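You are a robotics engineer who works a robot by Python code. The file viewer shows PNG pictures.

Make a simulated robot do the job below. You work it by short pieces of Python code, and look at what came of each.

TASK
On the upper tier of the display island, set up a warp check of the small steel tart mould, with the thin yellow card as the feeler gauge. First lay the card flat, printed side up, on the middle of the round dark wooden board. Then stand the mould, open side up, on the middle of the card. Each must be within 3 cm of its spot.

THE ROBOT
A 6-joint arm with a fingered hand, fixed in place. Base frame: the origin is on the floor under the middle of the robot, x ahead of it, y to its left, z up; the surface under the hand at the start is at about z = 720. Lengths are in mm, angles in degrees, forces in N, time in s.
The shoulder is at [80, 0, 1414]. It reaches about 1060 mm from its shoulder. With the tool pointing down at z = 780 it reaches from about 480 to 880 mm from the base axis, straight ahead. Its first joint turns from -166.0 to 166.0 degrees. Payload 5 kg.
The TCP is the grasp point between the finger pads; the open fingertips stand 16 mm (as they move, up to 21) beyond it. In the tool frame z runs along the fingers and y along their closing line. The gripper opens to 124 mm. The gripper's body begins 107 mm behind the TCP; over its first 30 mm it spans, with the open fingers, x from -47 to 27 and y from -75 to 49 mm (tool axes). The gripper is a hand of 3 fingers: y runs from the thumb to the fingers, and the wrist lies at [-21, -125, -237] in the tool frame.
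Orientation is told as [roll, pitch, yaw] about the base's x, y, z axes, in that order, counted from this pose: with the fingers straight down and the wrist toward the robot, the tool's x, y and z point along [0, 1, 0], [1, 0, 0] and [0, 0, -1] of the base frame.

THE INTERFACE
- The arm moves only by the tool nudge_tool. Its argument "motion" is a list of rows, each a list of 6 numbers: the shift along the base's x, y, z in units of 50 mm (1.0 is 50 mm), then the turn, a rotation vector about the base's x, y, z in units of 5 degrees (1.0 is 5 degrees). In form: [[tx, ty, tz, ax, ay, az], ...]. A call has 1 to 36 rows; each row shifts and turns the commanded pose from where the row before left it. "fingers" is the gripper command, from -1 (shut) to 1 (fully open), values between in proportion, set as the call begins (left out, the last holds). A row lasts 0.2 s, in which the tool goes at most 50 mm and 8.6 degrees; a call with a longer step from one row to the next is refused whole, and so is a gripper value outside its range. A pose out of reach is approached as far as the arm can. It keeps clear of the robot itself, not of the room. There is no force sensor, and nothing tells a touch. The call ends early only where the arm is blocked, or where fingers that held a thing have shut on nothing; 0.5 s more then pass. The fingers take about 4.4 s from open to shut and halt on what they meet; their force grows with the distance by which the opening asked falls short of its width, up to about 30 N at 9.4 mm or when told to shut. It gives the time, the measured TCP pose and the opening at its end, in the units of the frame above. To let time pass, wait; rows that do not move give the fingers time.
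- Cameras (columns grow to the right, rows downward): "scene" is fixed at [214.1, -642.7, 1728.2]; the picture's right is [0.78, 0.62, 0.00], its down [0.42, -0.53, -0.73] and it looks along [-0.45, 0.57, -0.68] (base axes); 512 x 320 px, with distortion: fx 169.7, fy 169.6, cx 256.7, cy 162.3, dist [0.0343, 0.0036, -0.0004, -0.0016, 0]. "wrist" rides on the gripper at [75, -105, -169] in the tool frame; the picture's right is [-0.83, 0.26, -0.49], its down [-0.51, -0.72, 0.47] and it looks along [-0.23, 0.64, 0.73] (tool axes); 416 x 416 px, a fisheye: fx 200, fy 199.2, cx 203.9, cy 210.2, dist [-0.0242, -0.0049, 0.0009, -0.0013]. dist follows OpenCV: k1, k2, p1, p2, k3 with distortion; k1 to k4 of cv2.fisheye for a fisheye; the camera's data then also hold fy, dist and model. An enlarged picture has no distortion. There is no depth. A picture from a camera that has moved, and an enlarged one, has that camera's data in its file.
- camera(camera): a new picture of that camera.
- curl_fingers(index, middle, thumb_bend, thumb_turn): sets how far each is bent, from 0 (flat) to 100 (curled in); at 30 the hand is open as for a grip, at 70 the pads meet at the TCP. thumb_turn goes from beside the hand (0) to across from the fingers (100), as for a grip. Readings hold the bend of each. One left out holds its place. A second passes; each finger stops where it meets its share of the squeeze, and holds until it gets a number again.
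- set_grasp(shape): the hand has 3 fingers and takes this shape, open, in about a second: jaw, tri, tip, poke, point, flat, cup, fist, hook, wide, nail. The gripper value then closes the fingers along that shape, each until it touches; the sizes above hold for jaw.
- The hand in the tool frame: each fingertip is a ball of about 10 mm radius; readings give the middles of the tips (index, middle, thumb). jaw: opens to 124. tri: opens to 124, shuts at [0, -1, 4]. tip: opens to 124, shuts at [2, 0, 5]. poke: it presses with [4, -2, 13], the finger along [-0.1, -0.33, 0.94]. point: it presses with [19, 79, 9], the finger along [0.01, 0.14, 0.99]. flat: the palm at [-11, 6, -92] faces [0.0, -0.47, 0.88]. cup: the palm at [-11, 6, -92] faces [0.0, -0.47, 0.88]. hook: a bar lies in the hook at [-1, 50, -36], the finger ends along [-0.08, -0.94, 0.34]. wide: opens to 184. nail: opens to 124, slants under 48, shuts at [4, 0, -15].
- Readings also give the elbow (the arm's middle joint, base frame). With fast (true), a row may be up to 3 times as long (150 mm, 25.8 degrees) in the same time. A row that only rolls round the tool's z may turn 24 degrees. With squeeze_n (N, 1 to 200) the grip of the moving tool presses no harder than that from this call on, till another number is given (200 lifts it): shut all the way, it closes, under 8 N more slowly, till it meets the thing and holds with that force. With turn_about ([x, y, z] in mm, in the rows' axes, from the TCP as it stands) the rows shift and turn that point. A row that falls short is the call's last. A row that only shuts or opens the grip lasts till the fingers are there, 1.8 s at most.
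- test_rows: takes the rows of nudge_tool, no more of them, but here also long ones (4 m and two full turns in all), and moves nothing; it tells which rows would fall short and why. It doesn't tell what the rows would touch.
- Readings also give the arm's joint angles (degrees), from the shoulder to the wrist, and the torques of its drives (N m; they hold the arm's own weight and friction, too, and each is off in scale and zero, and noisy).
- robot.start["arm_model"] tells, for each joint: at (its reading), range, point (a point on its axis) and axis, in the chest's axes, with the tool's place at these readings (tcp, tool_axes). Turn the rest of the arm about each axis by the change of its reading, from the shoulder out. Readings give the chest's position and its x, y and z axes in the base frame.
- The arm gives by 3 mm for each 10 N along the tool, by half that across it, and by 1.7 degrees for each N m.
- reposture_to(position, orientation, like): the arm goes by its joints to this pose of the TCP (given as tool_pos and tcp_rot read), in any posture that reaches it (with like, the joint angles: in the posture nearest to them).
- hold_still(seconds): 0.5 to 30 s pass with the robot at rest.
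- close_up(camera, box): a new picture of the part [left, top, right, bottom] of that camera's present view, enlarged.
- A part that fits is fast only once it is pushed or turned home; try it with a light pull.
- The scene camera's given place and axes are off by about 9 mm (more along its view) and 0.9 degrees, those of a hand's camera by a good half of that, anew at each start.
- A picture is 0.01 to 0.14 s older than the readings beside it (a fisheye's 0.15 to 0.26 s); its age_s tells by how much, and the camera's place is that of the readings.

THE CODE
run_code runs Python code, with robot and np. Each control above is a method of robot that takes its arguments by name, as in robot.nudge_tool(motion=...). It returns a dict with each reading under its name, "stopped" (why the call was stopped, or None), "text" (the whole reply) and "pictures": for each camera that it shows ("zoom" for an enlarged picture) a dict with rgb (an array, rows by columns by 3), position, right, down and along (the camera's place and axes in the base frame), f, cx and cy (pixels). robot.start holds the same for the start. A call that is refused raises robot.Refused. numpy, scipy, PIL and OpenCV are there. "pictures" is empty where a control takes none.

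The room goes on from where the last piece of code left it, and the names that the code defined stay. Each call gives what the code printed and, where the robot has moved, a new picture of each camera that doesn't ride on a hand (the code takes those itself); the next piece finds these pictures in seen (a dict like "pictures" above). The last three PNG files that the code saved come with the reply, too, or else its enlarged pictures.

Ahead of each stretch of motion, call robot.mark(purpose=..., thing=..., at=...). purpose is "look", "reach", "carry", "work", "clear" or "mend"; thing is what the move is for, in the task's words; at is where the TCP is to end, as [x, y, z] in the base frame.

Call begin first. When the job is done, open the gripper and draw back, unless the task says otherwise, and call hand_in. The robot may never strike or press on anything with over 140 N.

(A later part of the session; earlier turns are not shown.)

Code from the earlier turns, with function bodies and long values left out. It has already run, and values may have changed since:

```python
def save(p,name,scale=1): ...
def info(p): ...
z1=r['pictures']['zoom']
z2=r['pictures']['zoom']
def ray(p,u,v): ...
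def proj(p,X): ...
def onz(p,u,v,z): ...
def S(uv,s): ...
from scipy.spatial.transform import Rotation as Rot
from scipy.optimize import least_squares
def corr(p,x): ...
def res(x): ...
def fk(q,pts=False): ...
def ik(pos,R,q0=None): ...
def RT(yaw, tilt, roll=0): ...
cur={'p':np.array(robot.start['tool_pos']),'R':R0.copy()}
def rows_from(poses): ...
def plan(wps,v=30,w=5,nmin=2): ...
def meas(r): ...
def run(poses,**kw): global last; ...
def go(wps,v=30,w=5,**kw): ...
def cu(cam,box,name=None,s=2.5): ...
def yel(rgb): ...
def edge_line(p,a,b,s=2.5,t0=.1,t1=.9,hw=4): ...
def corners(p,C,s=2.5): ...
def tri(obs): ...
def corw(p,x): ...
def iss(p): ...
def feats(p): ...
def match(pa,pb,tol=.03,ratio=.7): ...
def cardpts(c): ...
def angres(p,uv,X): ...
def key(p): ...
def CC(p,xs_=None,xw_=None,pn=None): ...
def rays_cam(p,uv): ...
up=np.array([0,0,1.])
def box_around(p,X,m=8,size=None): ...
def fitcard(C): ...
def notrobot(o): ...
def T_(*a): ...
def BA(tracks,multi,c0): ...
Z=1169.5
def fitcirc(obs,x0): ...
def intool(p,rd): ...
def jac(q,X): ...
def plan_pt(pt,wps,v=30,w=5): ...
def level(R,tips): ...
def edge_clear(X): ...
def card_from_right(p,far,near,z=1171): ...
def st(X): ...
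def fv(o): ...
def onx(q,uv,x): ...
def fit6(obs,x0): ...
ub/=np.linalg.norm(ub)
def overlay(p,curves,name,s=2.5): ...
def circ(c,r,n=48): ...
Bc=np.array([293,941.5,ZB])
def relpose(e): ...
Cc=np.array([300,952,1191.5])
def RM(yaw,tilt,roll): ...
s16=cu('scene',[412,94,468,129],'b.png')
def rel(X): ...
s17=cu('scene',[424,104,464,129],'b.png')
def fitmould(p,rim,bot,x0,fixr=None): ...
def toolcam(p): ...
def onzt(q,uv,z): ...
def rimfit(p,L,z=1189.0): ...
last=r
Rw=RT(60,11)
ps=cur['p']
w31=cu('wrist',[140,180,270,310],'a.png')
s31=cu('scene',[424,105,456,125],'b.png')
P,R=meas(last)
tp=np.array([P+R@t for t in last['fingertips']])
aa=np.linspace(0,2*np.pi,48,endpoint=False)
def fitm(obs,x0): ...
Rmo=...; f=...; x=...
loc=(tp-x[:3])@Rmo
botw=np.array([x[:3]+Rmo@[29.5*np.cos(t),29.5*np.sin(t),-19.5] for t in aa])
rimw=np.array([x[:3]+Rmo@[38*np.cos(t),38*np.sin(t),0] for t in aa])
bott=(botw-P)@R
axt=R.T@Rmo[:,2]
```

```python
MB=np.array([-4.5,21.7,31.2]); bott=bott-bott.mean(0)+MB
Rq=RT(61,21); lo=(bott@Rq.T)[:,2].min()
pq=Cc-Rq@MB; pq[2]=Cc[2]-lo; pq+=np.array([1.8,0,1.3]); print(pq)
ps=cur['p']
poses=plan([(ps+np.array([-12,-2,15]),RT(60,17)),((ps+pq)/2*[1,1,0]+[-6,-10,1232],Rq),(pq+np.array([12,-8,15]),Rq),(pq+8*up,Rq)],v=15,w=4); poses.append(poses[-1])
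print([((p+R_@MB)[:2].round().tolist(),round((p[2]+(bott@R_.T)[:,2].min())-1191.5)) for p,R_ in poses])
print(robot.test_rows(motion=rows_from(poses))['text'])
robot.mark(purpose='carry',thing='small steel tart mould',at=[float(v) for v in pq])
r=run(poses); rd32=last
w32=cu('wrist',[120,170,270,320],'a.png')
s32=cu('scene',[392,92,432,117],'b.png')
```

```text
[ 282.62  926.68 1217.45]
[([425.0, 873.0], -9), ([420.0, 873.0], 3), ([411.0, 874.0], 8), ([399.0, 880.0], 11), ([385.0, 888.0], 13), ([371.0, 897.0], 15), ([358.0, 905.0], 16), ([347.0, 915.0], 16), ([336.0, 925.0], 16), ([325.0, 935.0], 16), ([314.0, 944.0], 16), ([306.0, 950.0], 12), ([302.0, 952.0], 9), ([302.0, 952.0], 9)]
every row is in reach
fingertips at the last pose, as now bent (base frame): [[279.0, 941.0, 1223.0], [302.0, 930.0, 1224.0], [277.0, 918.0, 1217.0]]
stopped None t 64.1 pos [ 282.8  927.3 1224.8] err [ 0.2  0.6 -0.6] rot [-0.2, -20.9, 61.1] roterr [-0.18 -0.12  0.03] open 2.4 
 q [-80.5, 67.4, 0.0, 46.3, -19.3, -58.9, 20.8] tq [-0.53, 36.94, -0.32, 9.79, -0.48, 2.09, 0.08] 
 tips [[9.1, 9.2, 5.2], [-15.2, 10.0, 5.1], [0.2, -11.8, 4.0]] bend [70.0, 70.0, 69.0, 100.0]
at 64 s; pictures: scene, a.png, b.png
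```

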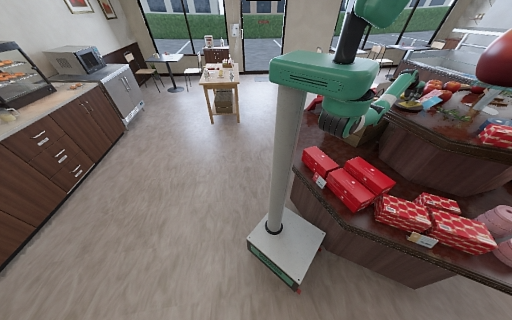

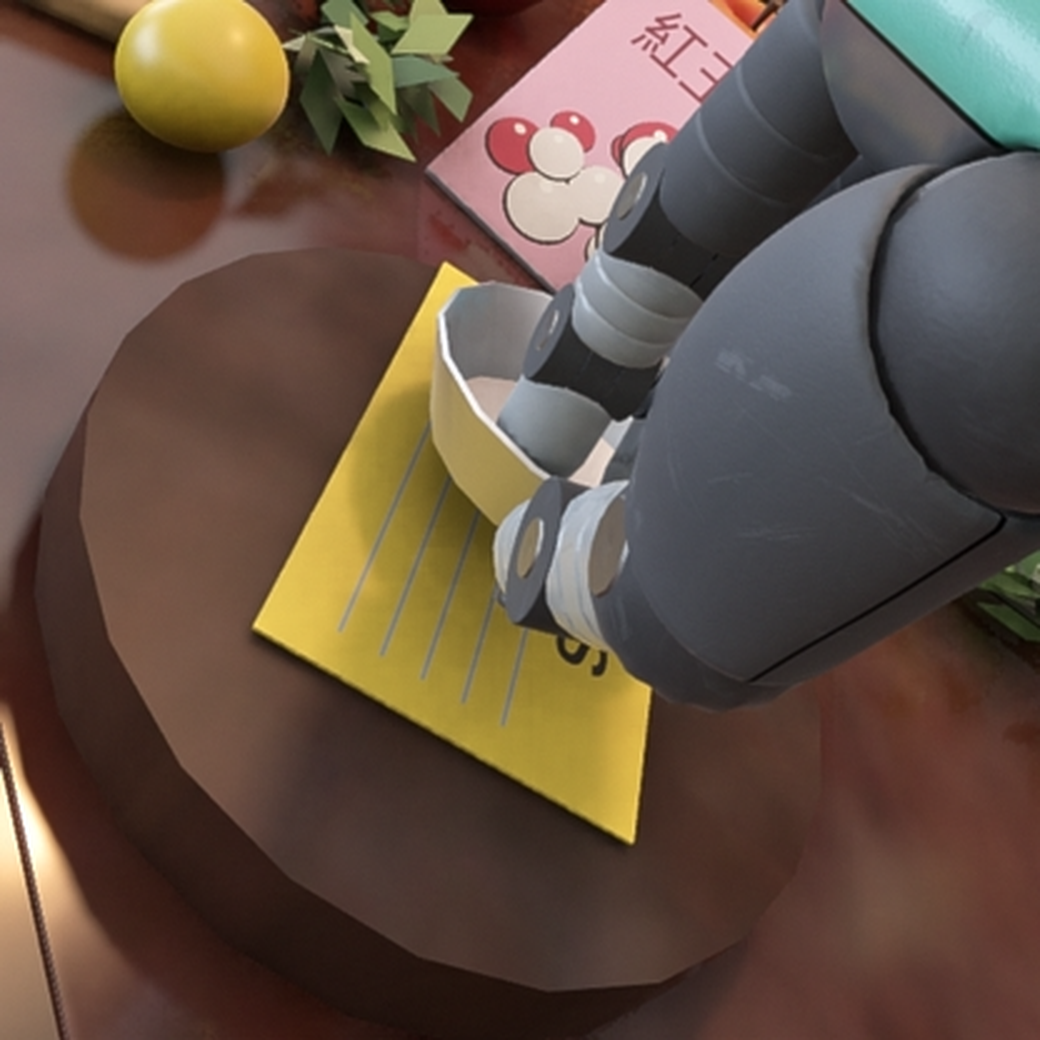

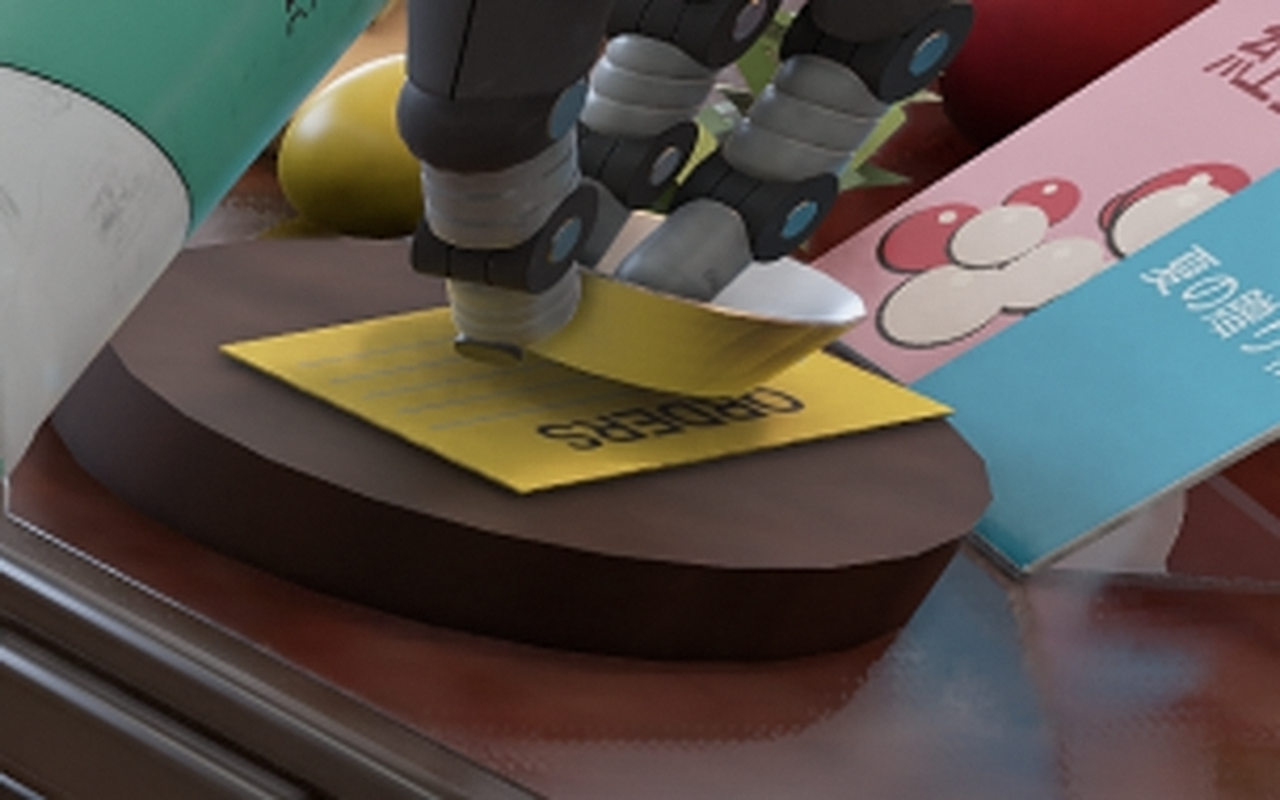

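```python
P,R=meas(last); th=P+R@last['fingertips'][2]; print(th,P+R@MB)
A,B,D=[onz(CC(w32),*S(k,2.5),1191.5) for k in [(252,626),(444,260),(635,843)]]; print((B+D)/2,np.linalg.norm(B-A),np.linalg.norm(D-A))
dv=np.r_[(Cc-(P+R@MB))[:2]-[.5,1],1191.5+14.6-th[2]]; print(dv)
ps=cur['p']
robot.mark(purpose='carry',thing='small steel tart mould',at=[float(v) for v in ps+dv])
r=run([(ps+dv*[min(1,2*t),min(1,2*t),t],Rq) for t in (.22,.52,.78,.94,1)])
s33=cu('scene',[392,92,432,117],'c.png')
robot.mark(purpose='clear',thing='small steel tart mould',at=[float(v) for v in ps+dv])
r=run([(cur['p'],Rq)],fingers=fv(22))
w34=cu('wrist',[120,170,270,320],'a.png')
s34=cu('scene',[392,92,432,117],'b.png')
```

```text
[ 278.    918.99 1216.85] [ 302.01  952.56 1203.41]
[ 302.1   952.34 1191.5 ] 128.71451783344332 76.86178803133755
[ -2.51  -1.56 -10.75]
stopped None t 65.1 pos [ 279.7  926.4 1215.8] err [-0.4  1.3  1.1] rot [-0.2, -20.9, 61.1] roterr [-0.18 -0.12  0.03] open 2.4 
 q [-80.7, 66.3, 0.0, 47.2, -19.5, -58.6, 21.1] tq [-0.75, 34.81, -0.54, 8.29, -0.37, 1.72, 0.07] 
 tips [[9.1, 9.2, 5.2], [-15.2, 10.0, 5.1], [0.2, -11.8, 4.0]] bend [70.0, 70.0, 69.0, 100.0]
stopped None t 66.6 pos [ 280.3  925.5 1218. ] err [0.2 0.4 3.3] rot [-0.1, -21.0, 61.0] roterr [-0.05 -0.08 -0.04] open 25.0 
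 q [-80.7, 66.5, 0.0, 47.1, -19.5, -58.7, 21.1] tq [-1.19, 30.77, -0.48, 6.21, 0.06, 0.46, -0.11] 
 tips [[9.4, 20.2, 4.3], [-14.4, 20.4, 5.3], [0.2, -21.9, 3.9]] bend [63.0, 63.0, 61.0, 100.0]
at 67 s; pictures: scene, c.png, a.png, b.png
```

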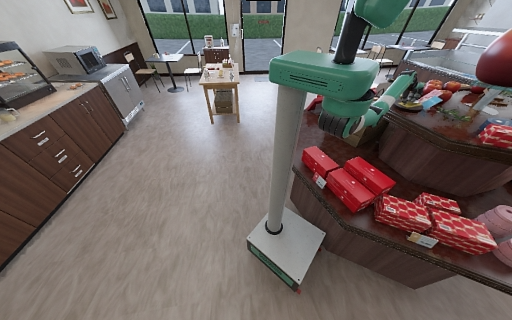

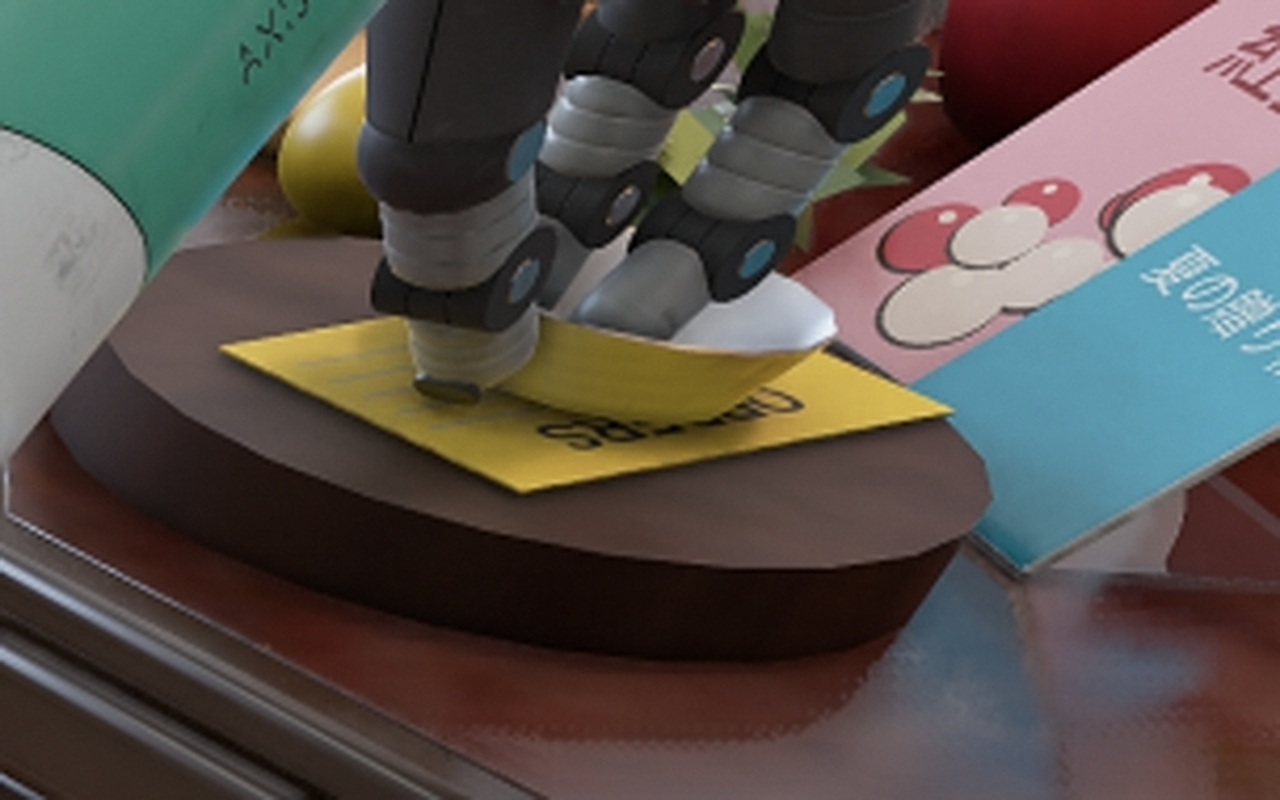

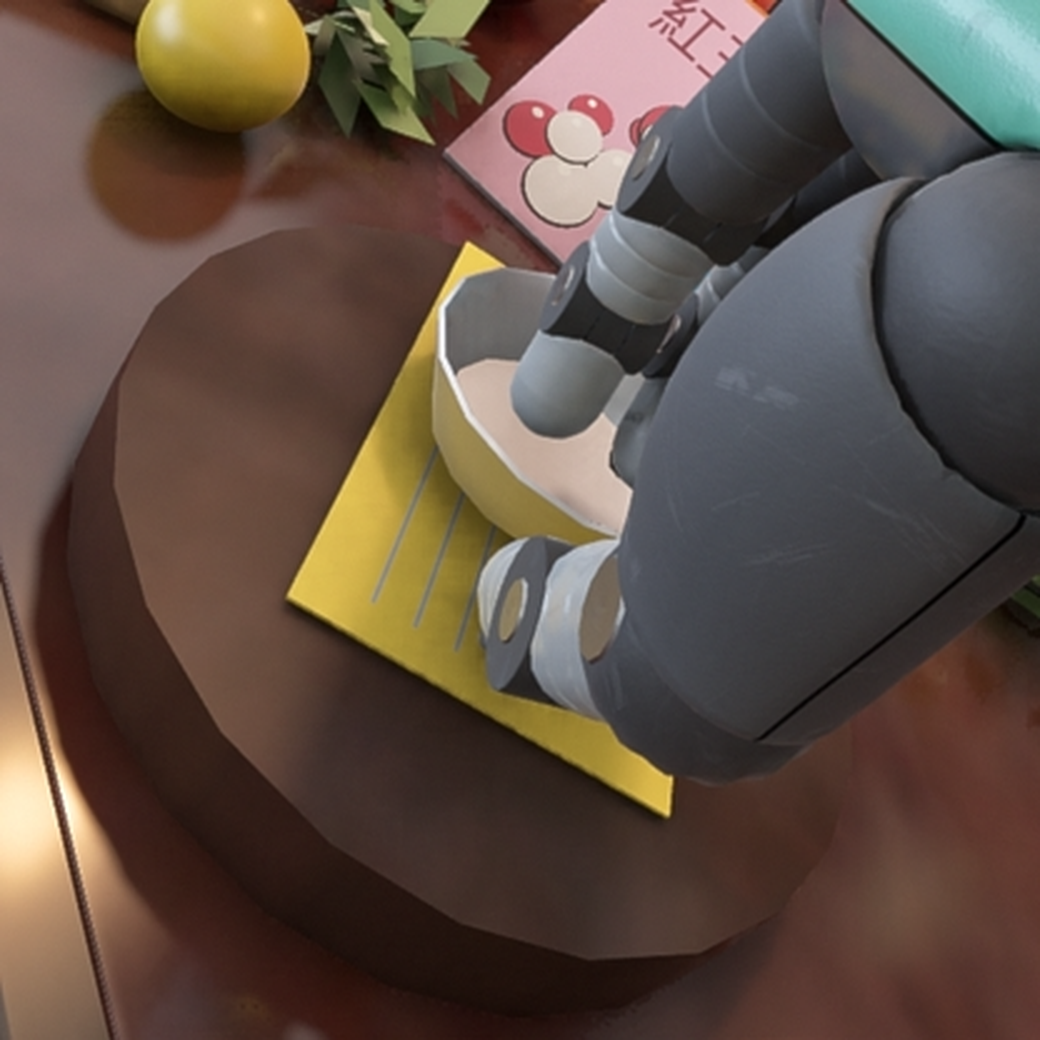

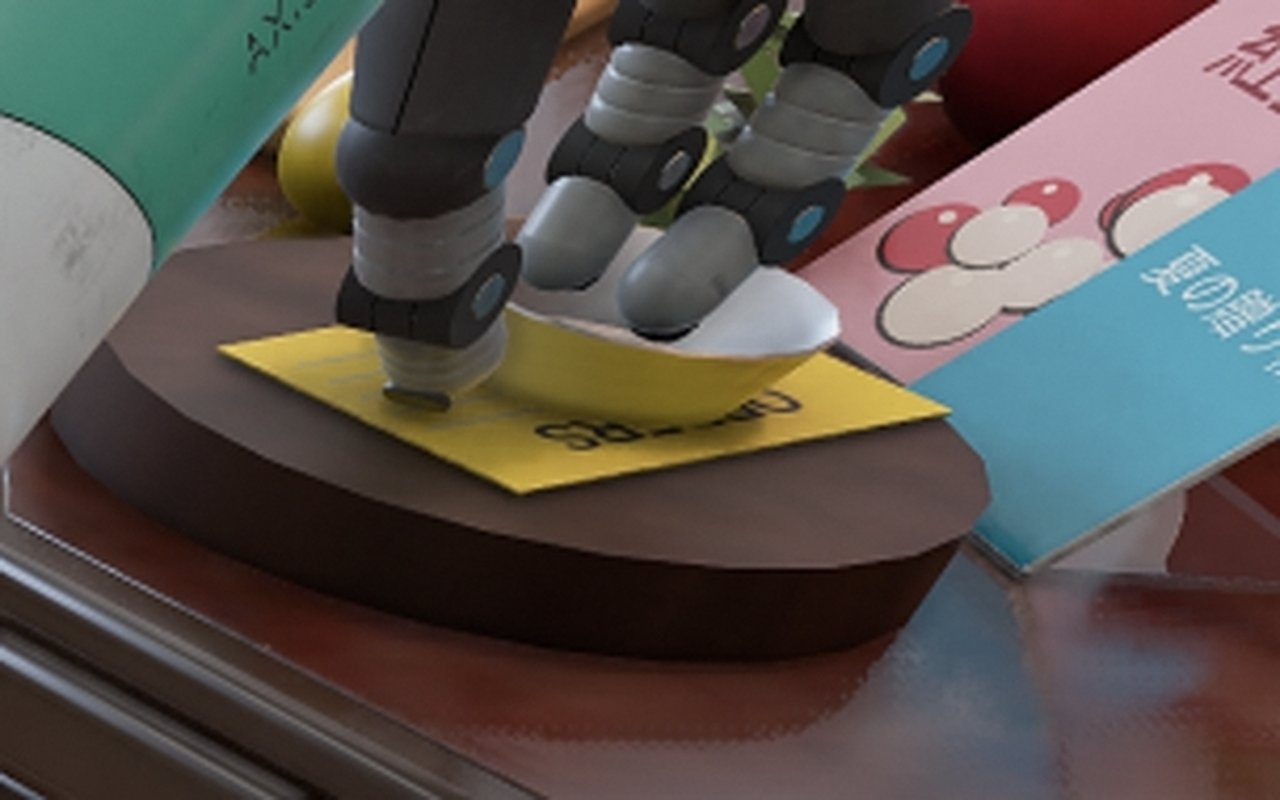

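```python
ps=cur['p']; pe=np.array([232.,775.,1315.])
robot.mark(purpose='clear',thing='small steel tart mould',at=[float(v) for v in pe])
pre=[(ps+6*up,Rq),(ps+18*up,Rq),(ps+36*up-1*ub,Rq)]
old=dict(cur); cur['p']=pre[-1][0]
rest=plan([(ps+66*up-22*ub,RT(61,19)),(pe,RT(62,14))],v=24)[1:]; cur.update(old)
poses=pre+rest+[rest[-1]]*3
r=run(poses,fingers=1); rd35=last
w35f=robot.camera(camera='wrist')['pictures']['wrist']; save(w35f,'c.png',2.5)
w35=cu('wrist',box_around(w35f,circ(Bc,86),8),'a.png')
s35=cu('scene',[385,80,480,140],'b.png')
```

```text
stopped None t 69.8 pos [ 229.8  775.4 1313.4] err [-2.2  0.4 -1.6] rot [0.1, -14.0, 61.9] roterr [ 0.05  0.09 -0.08] open 118.3 
 q [-81.9, 58.5, 0.0, 87.4, -15.5, -96.4, 11.3] tq [-0.5, 32.16, -0.25, 6.27, -0.21, 1.8, 0.05] 
 tips [[8.8, 71.4, 3.5], [-15.4, 71.4, 4.7], [-0.3, -73.3, 2.1]] bend [30.0, 30.0, 34.0, 97.0]
at 70 s; pictures: scene, c.png, a.png, b.png
```

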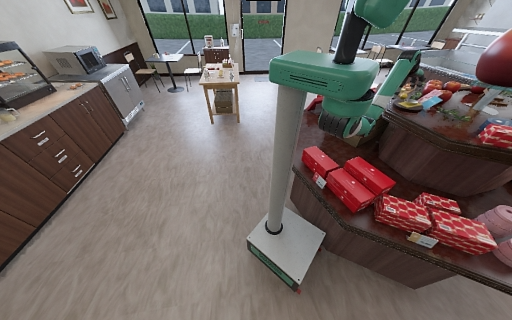

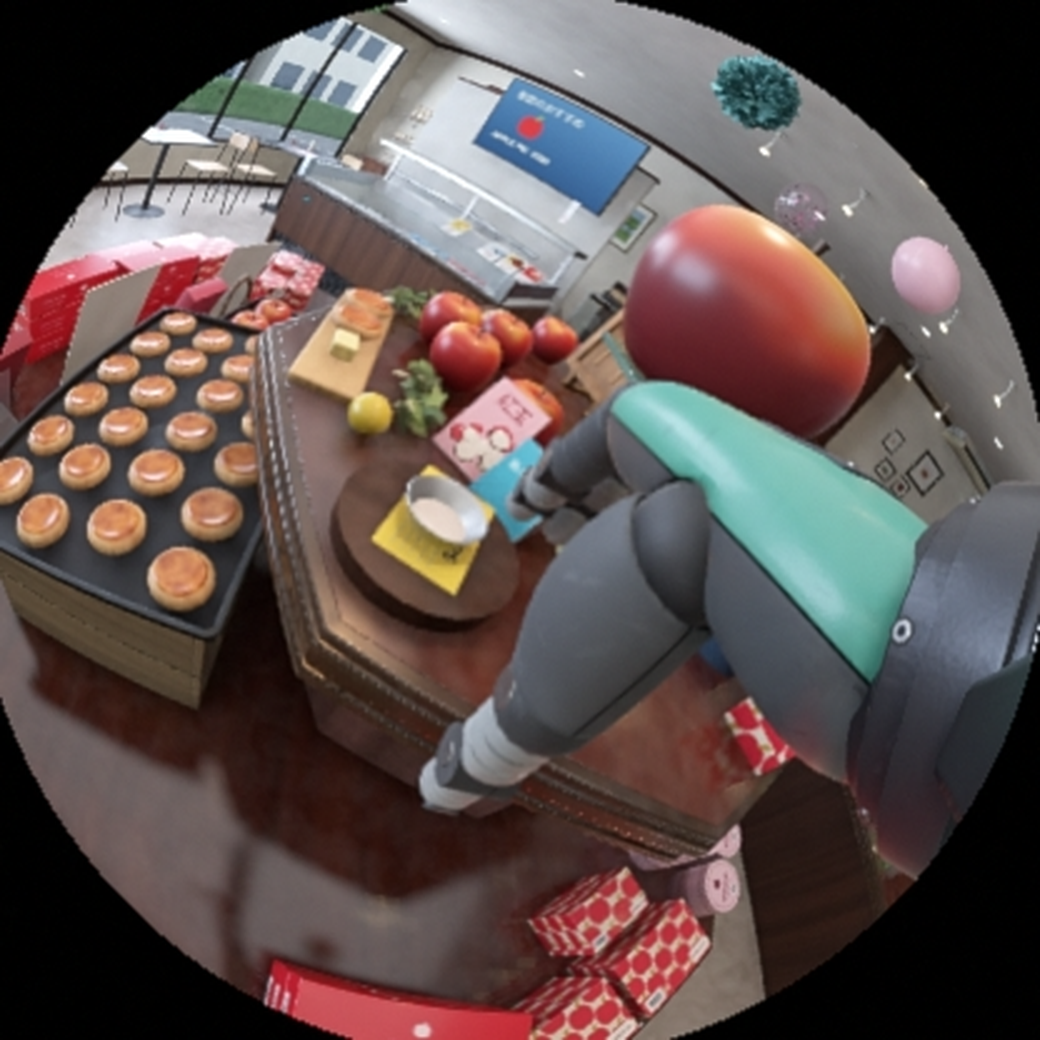

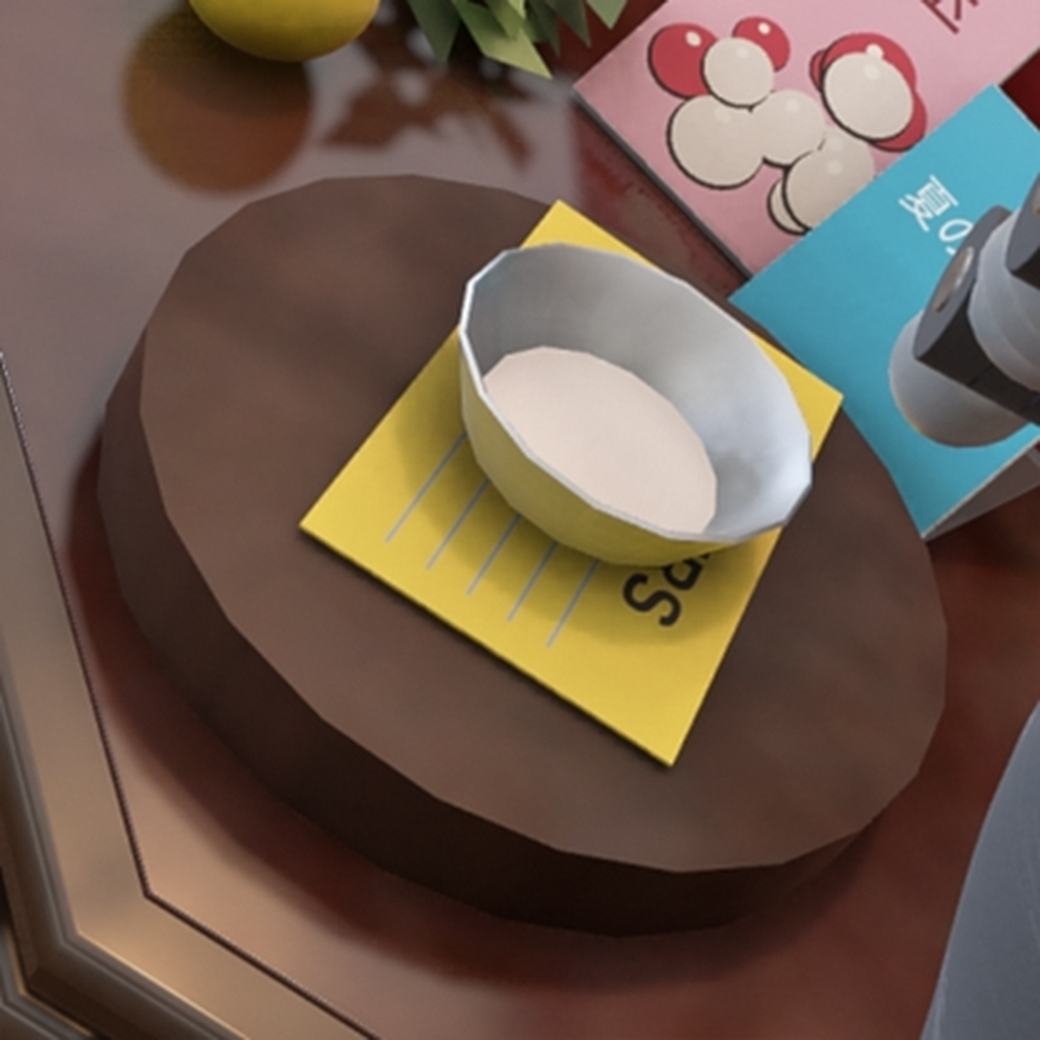

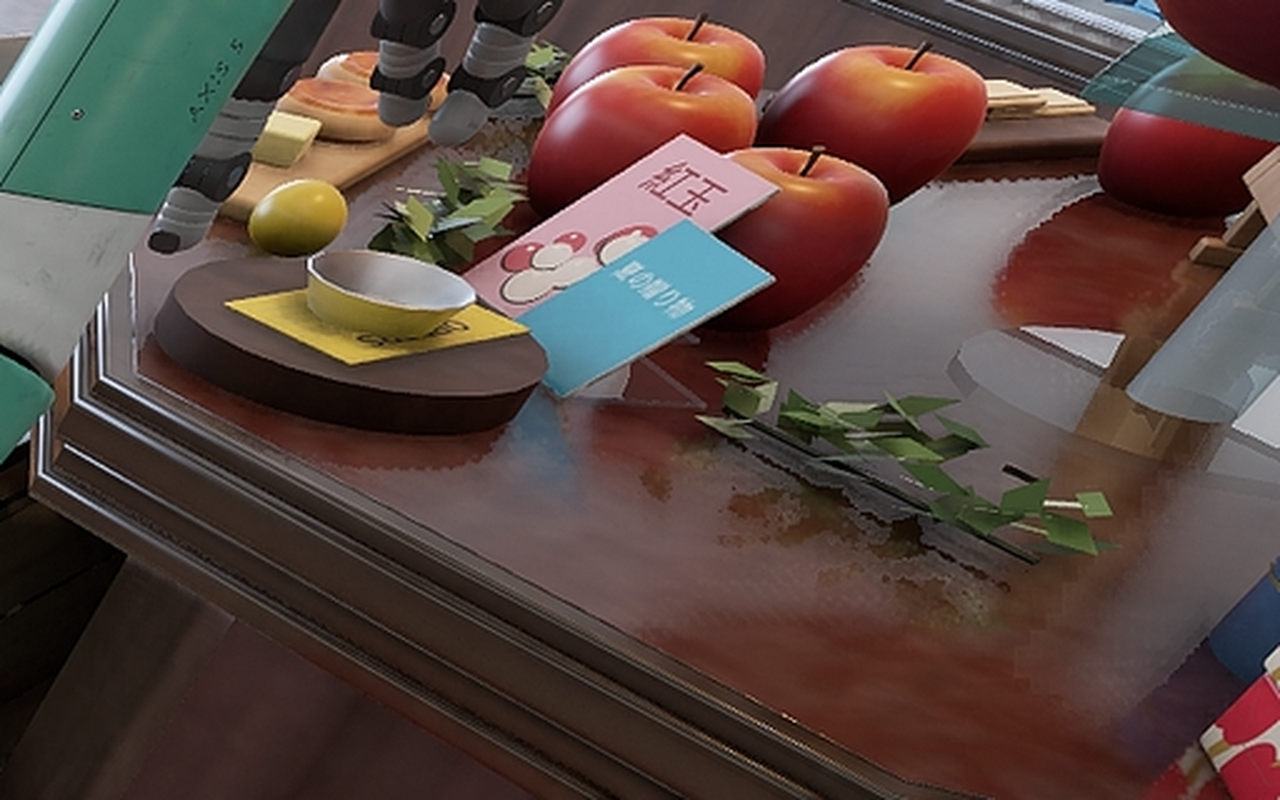

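```python
C=np.array([onz(CC(w35),*S(k,2.5),1191.5) for k in [(299,524),(558,200),(843,399),(671,765)]]); cc=fitcard(C)
b,_=rimfit(w35,[(146,329),(185,250),(247,203),(325,178),(410,174),(497,187),(139,407),(166,512),(227,618),(320,716),(434,798),(560,846),(680,870),(782,863),(860,833),(917,775),(944,704),(946,630),(926,550),(890,471)],1190.5)
m,_=rimfit(w35,[(458,329),(466,283),(500,253),(555,242),(619,253),(687,283),(745,327),(789,381),(810,437),(810,487),(784,523),(733,543),(670,537),(595,505),(528,455),(479,392)],1211)
print(cc,b,m,'card-board',np.linalg.norm(cc[:2]-b[:2]),'mould-card',np.linalg.norm(cc[:2]-m[:2]))
for n,p,k in [('start',z1,(1100,551)),('hover',s16,(1260,620)),('first grip',s17,(1212,574)),('end',s35,(1122,547))]: print(n,onz(CC(p),*S(k,2.5),1176))
print('stem end',[onz(CC(p),*S(k,2.5),1173) for p,k in [(z2,(940,397)),(s16,(1110,641)),(s17,(1212,576)),(s35,(1037,561))]])
print('other end',onz(CC(z1),*S((680,416),2.5),1180),onz(CC(s35),*S((695,416),2.5),1180))
```

```text
[ 300.25  951.   1191.5    56.86  127.64   76.73] [292.66 940.53  85.16] [297.64 950.87  38.25] card-board 12.932020466437715 mould-card 2.6165617209959935
start [ 600.81  917.13 1176.  ]
hover [ 602.23  917.44 1176.  ]
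first grip [ 576.04  883.68 1176.  ]
end [ 609.04  928.53 1176.  ]
stem end [array([ 571.06,  883.02, 1173.  ]), array([ 571.89,  885.09, 1173.  ]), array([ 577.98,  890.84, 1173.  ]), array([ 579.45,  894.68, 1173.  ])]
other end [ 436.37  948.37 1180.  ] [ 442.34  953.18 1180.  ]
at 70 s; pictures: none, as the robot has not moved
```

Request:
hand_in()

```text
Handed in.
```

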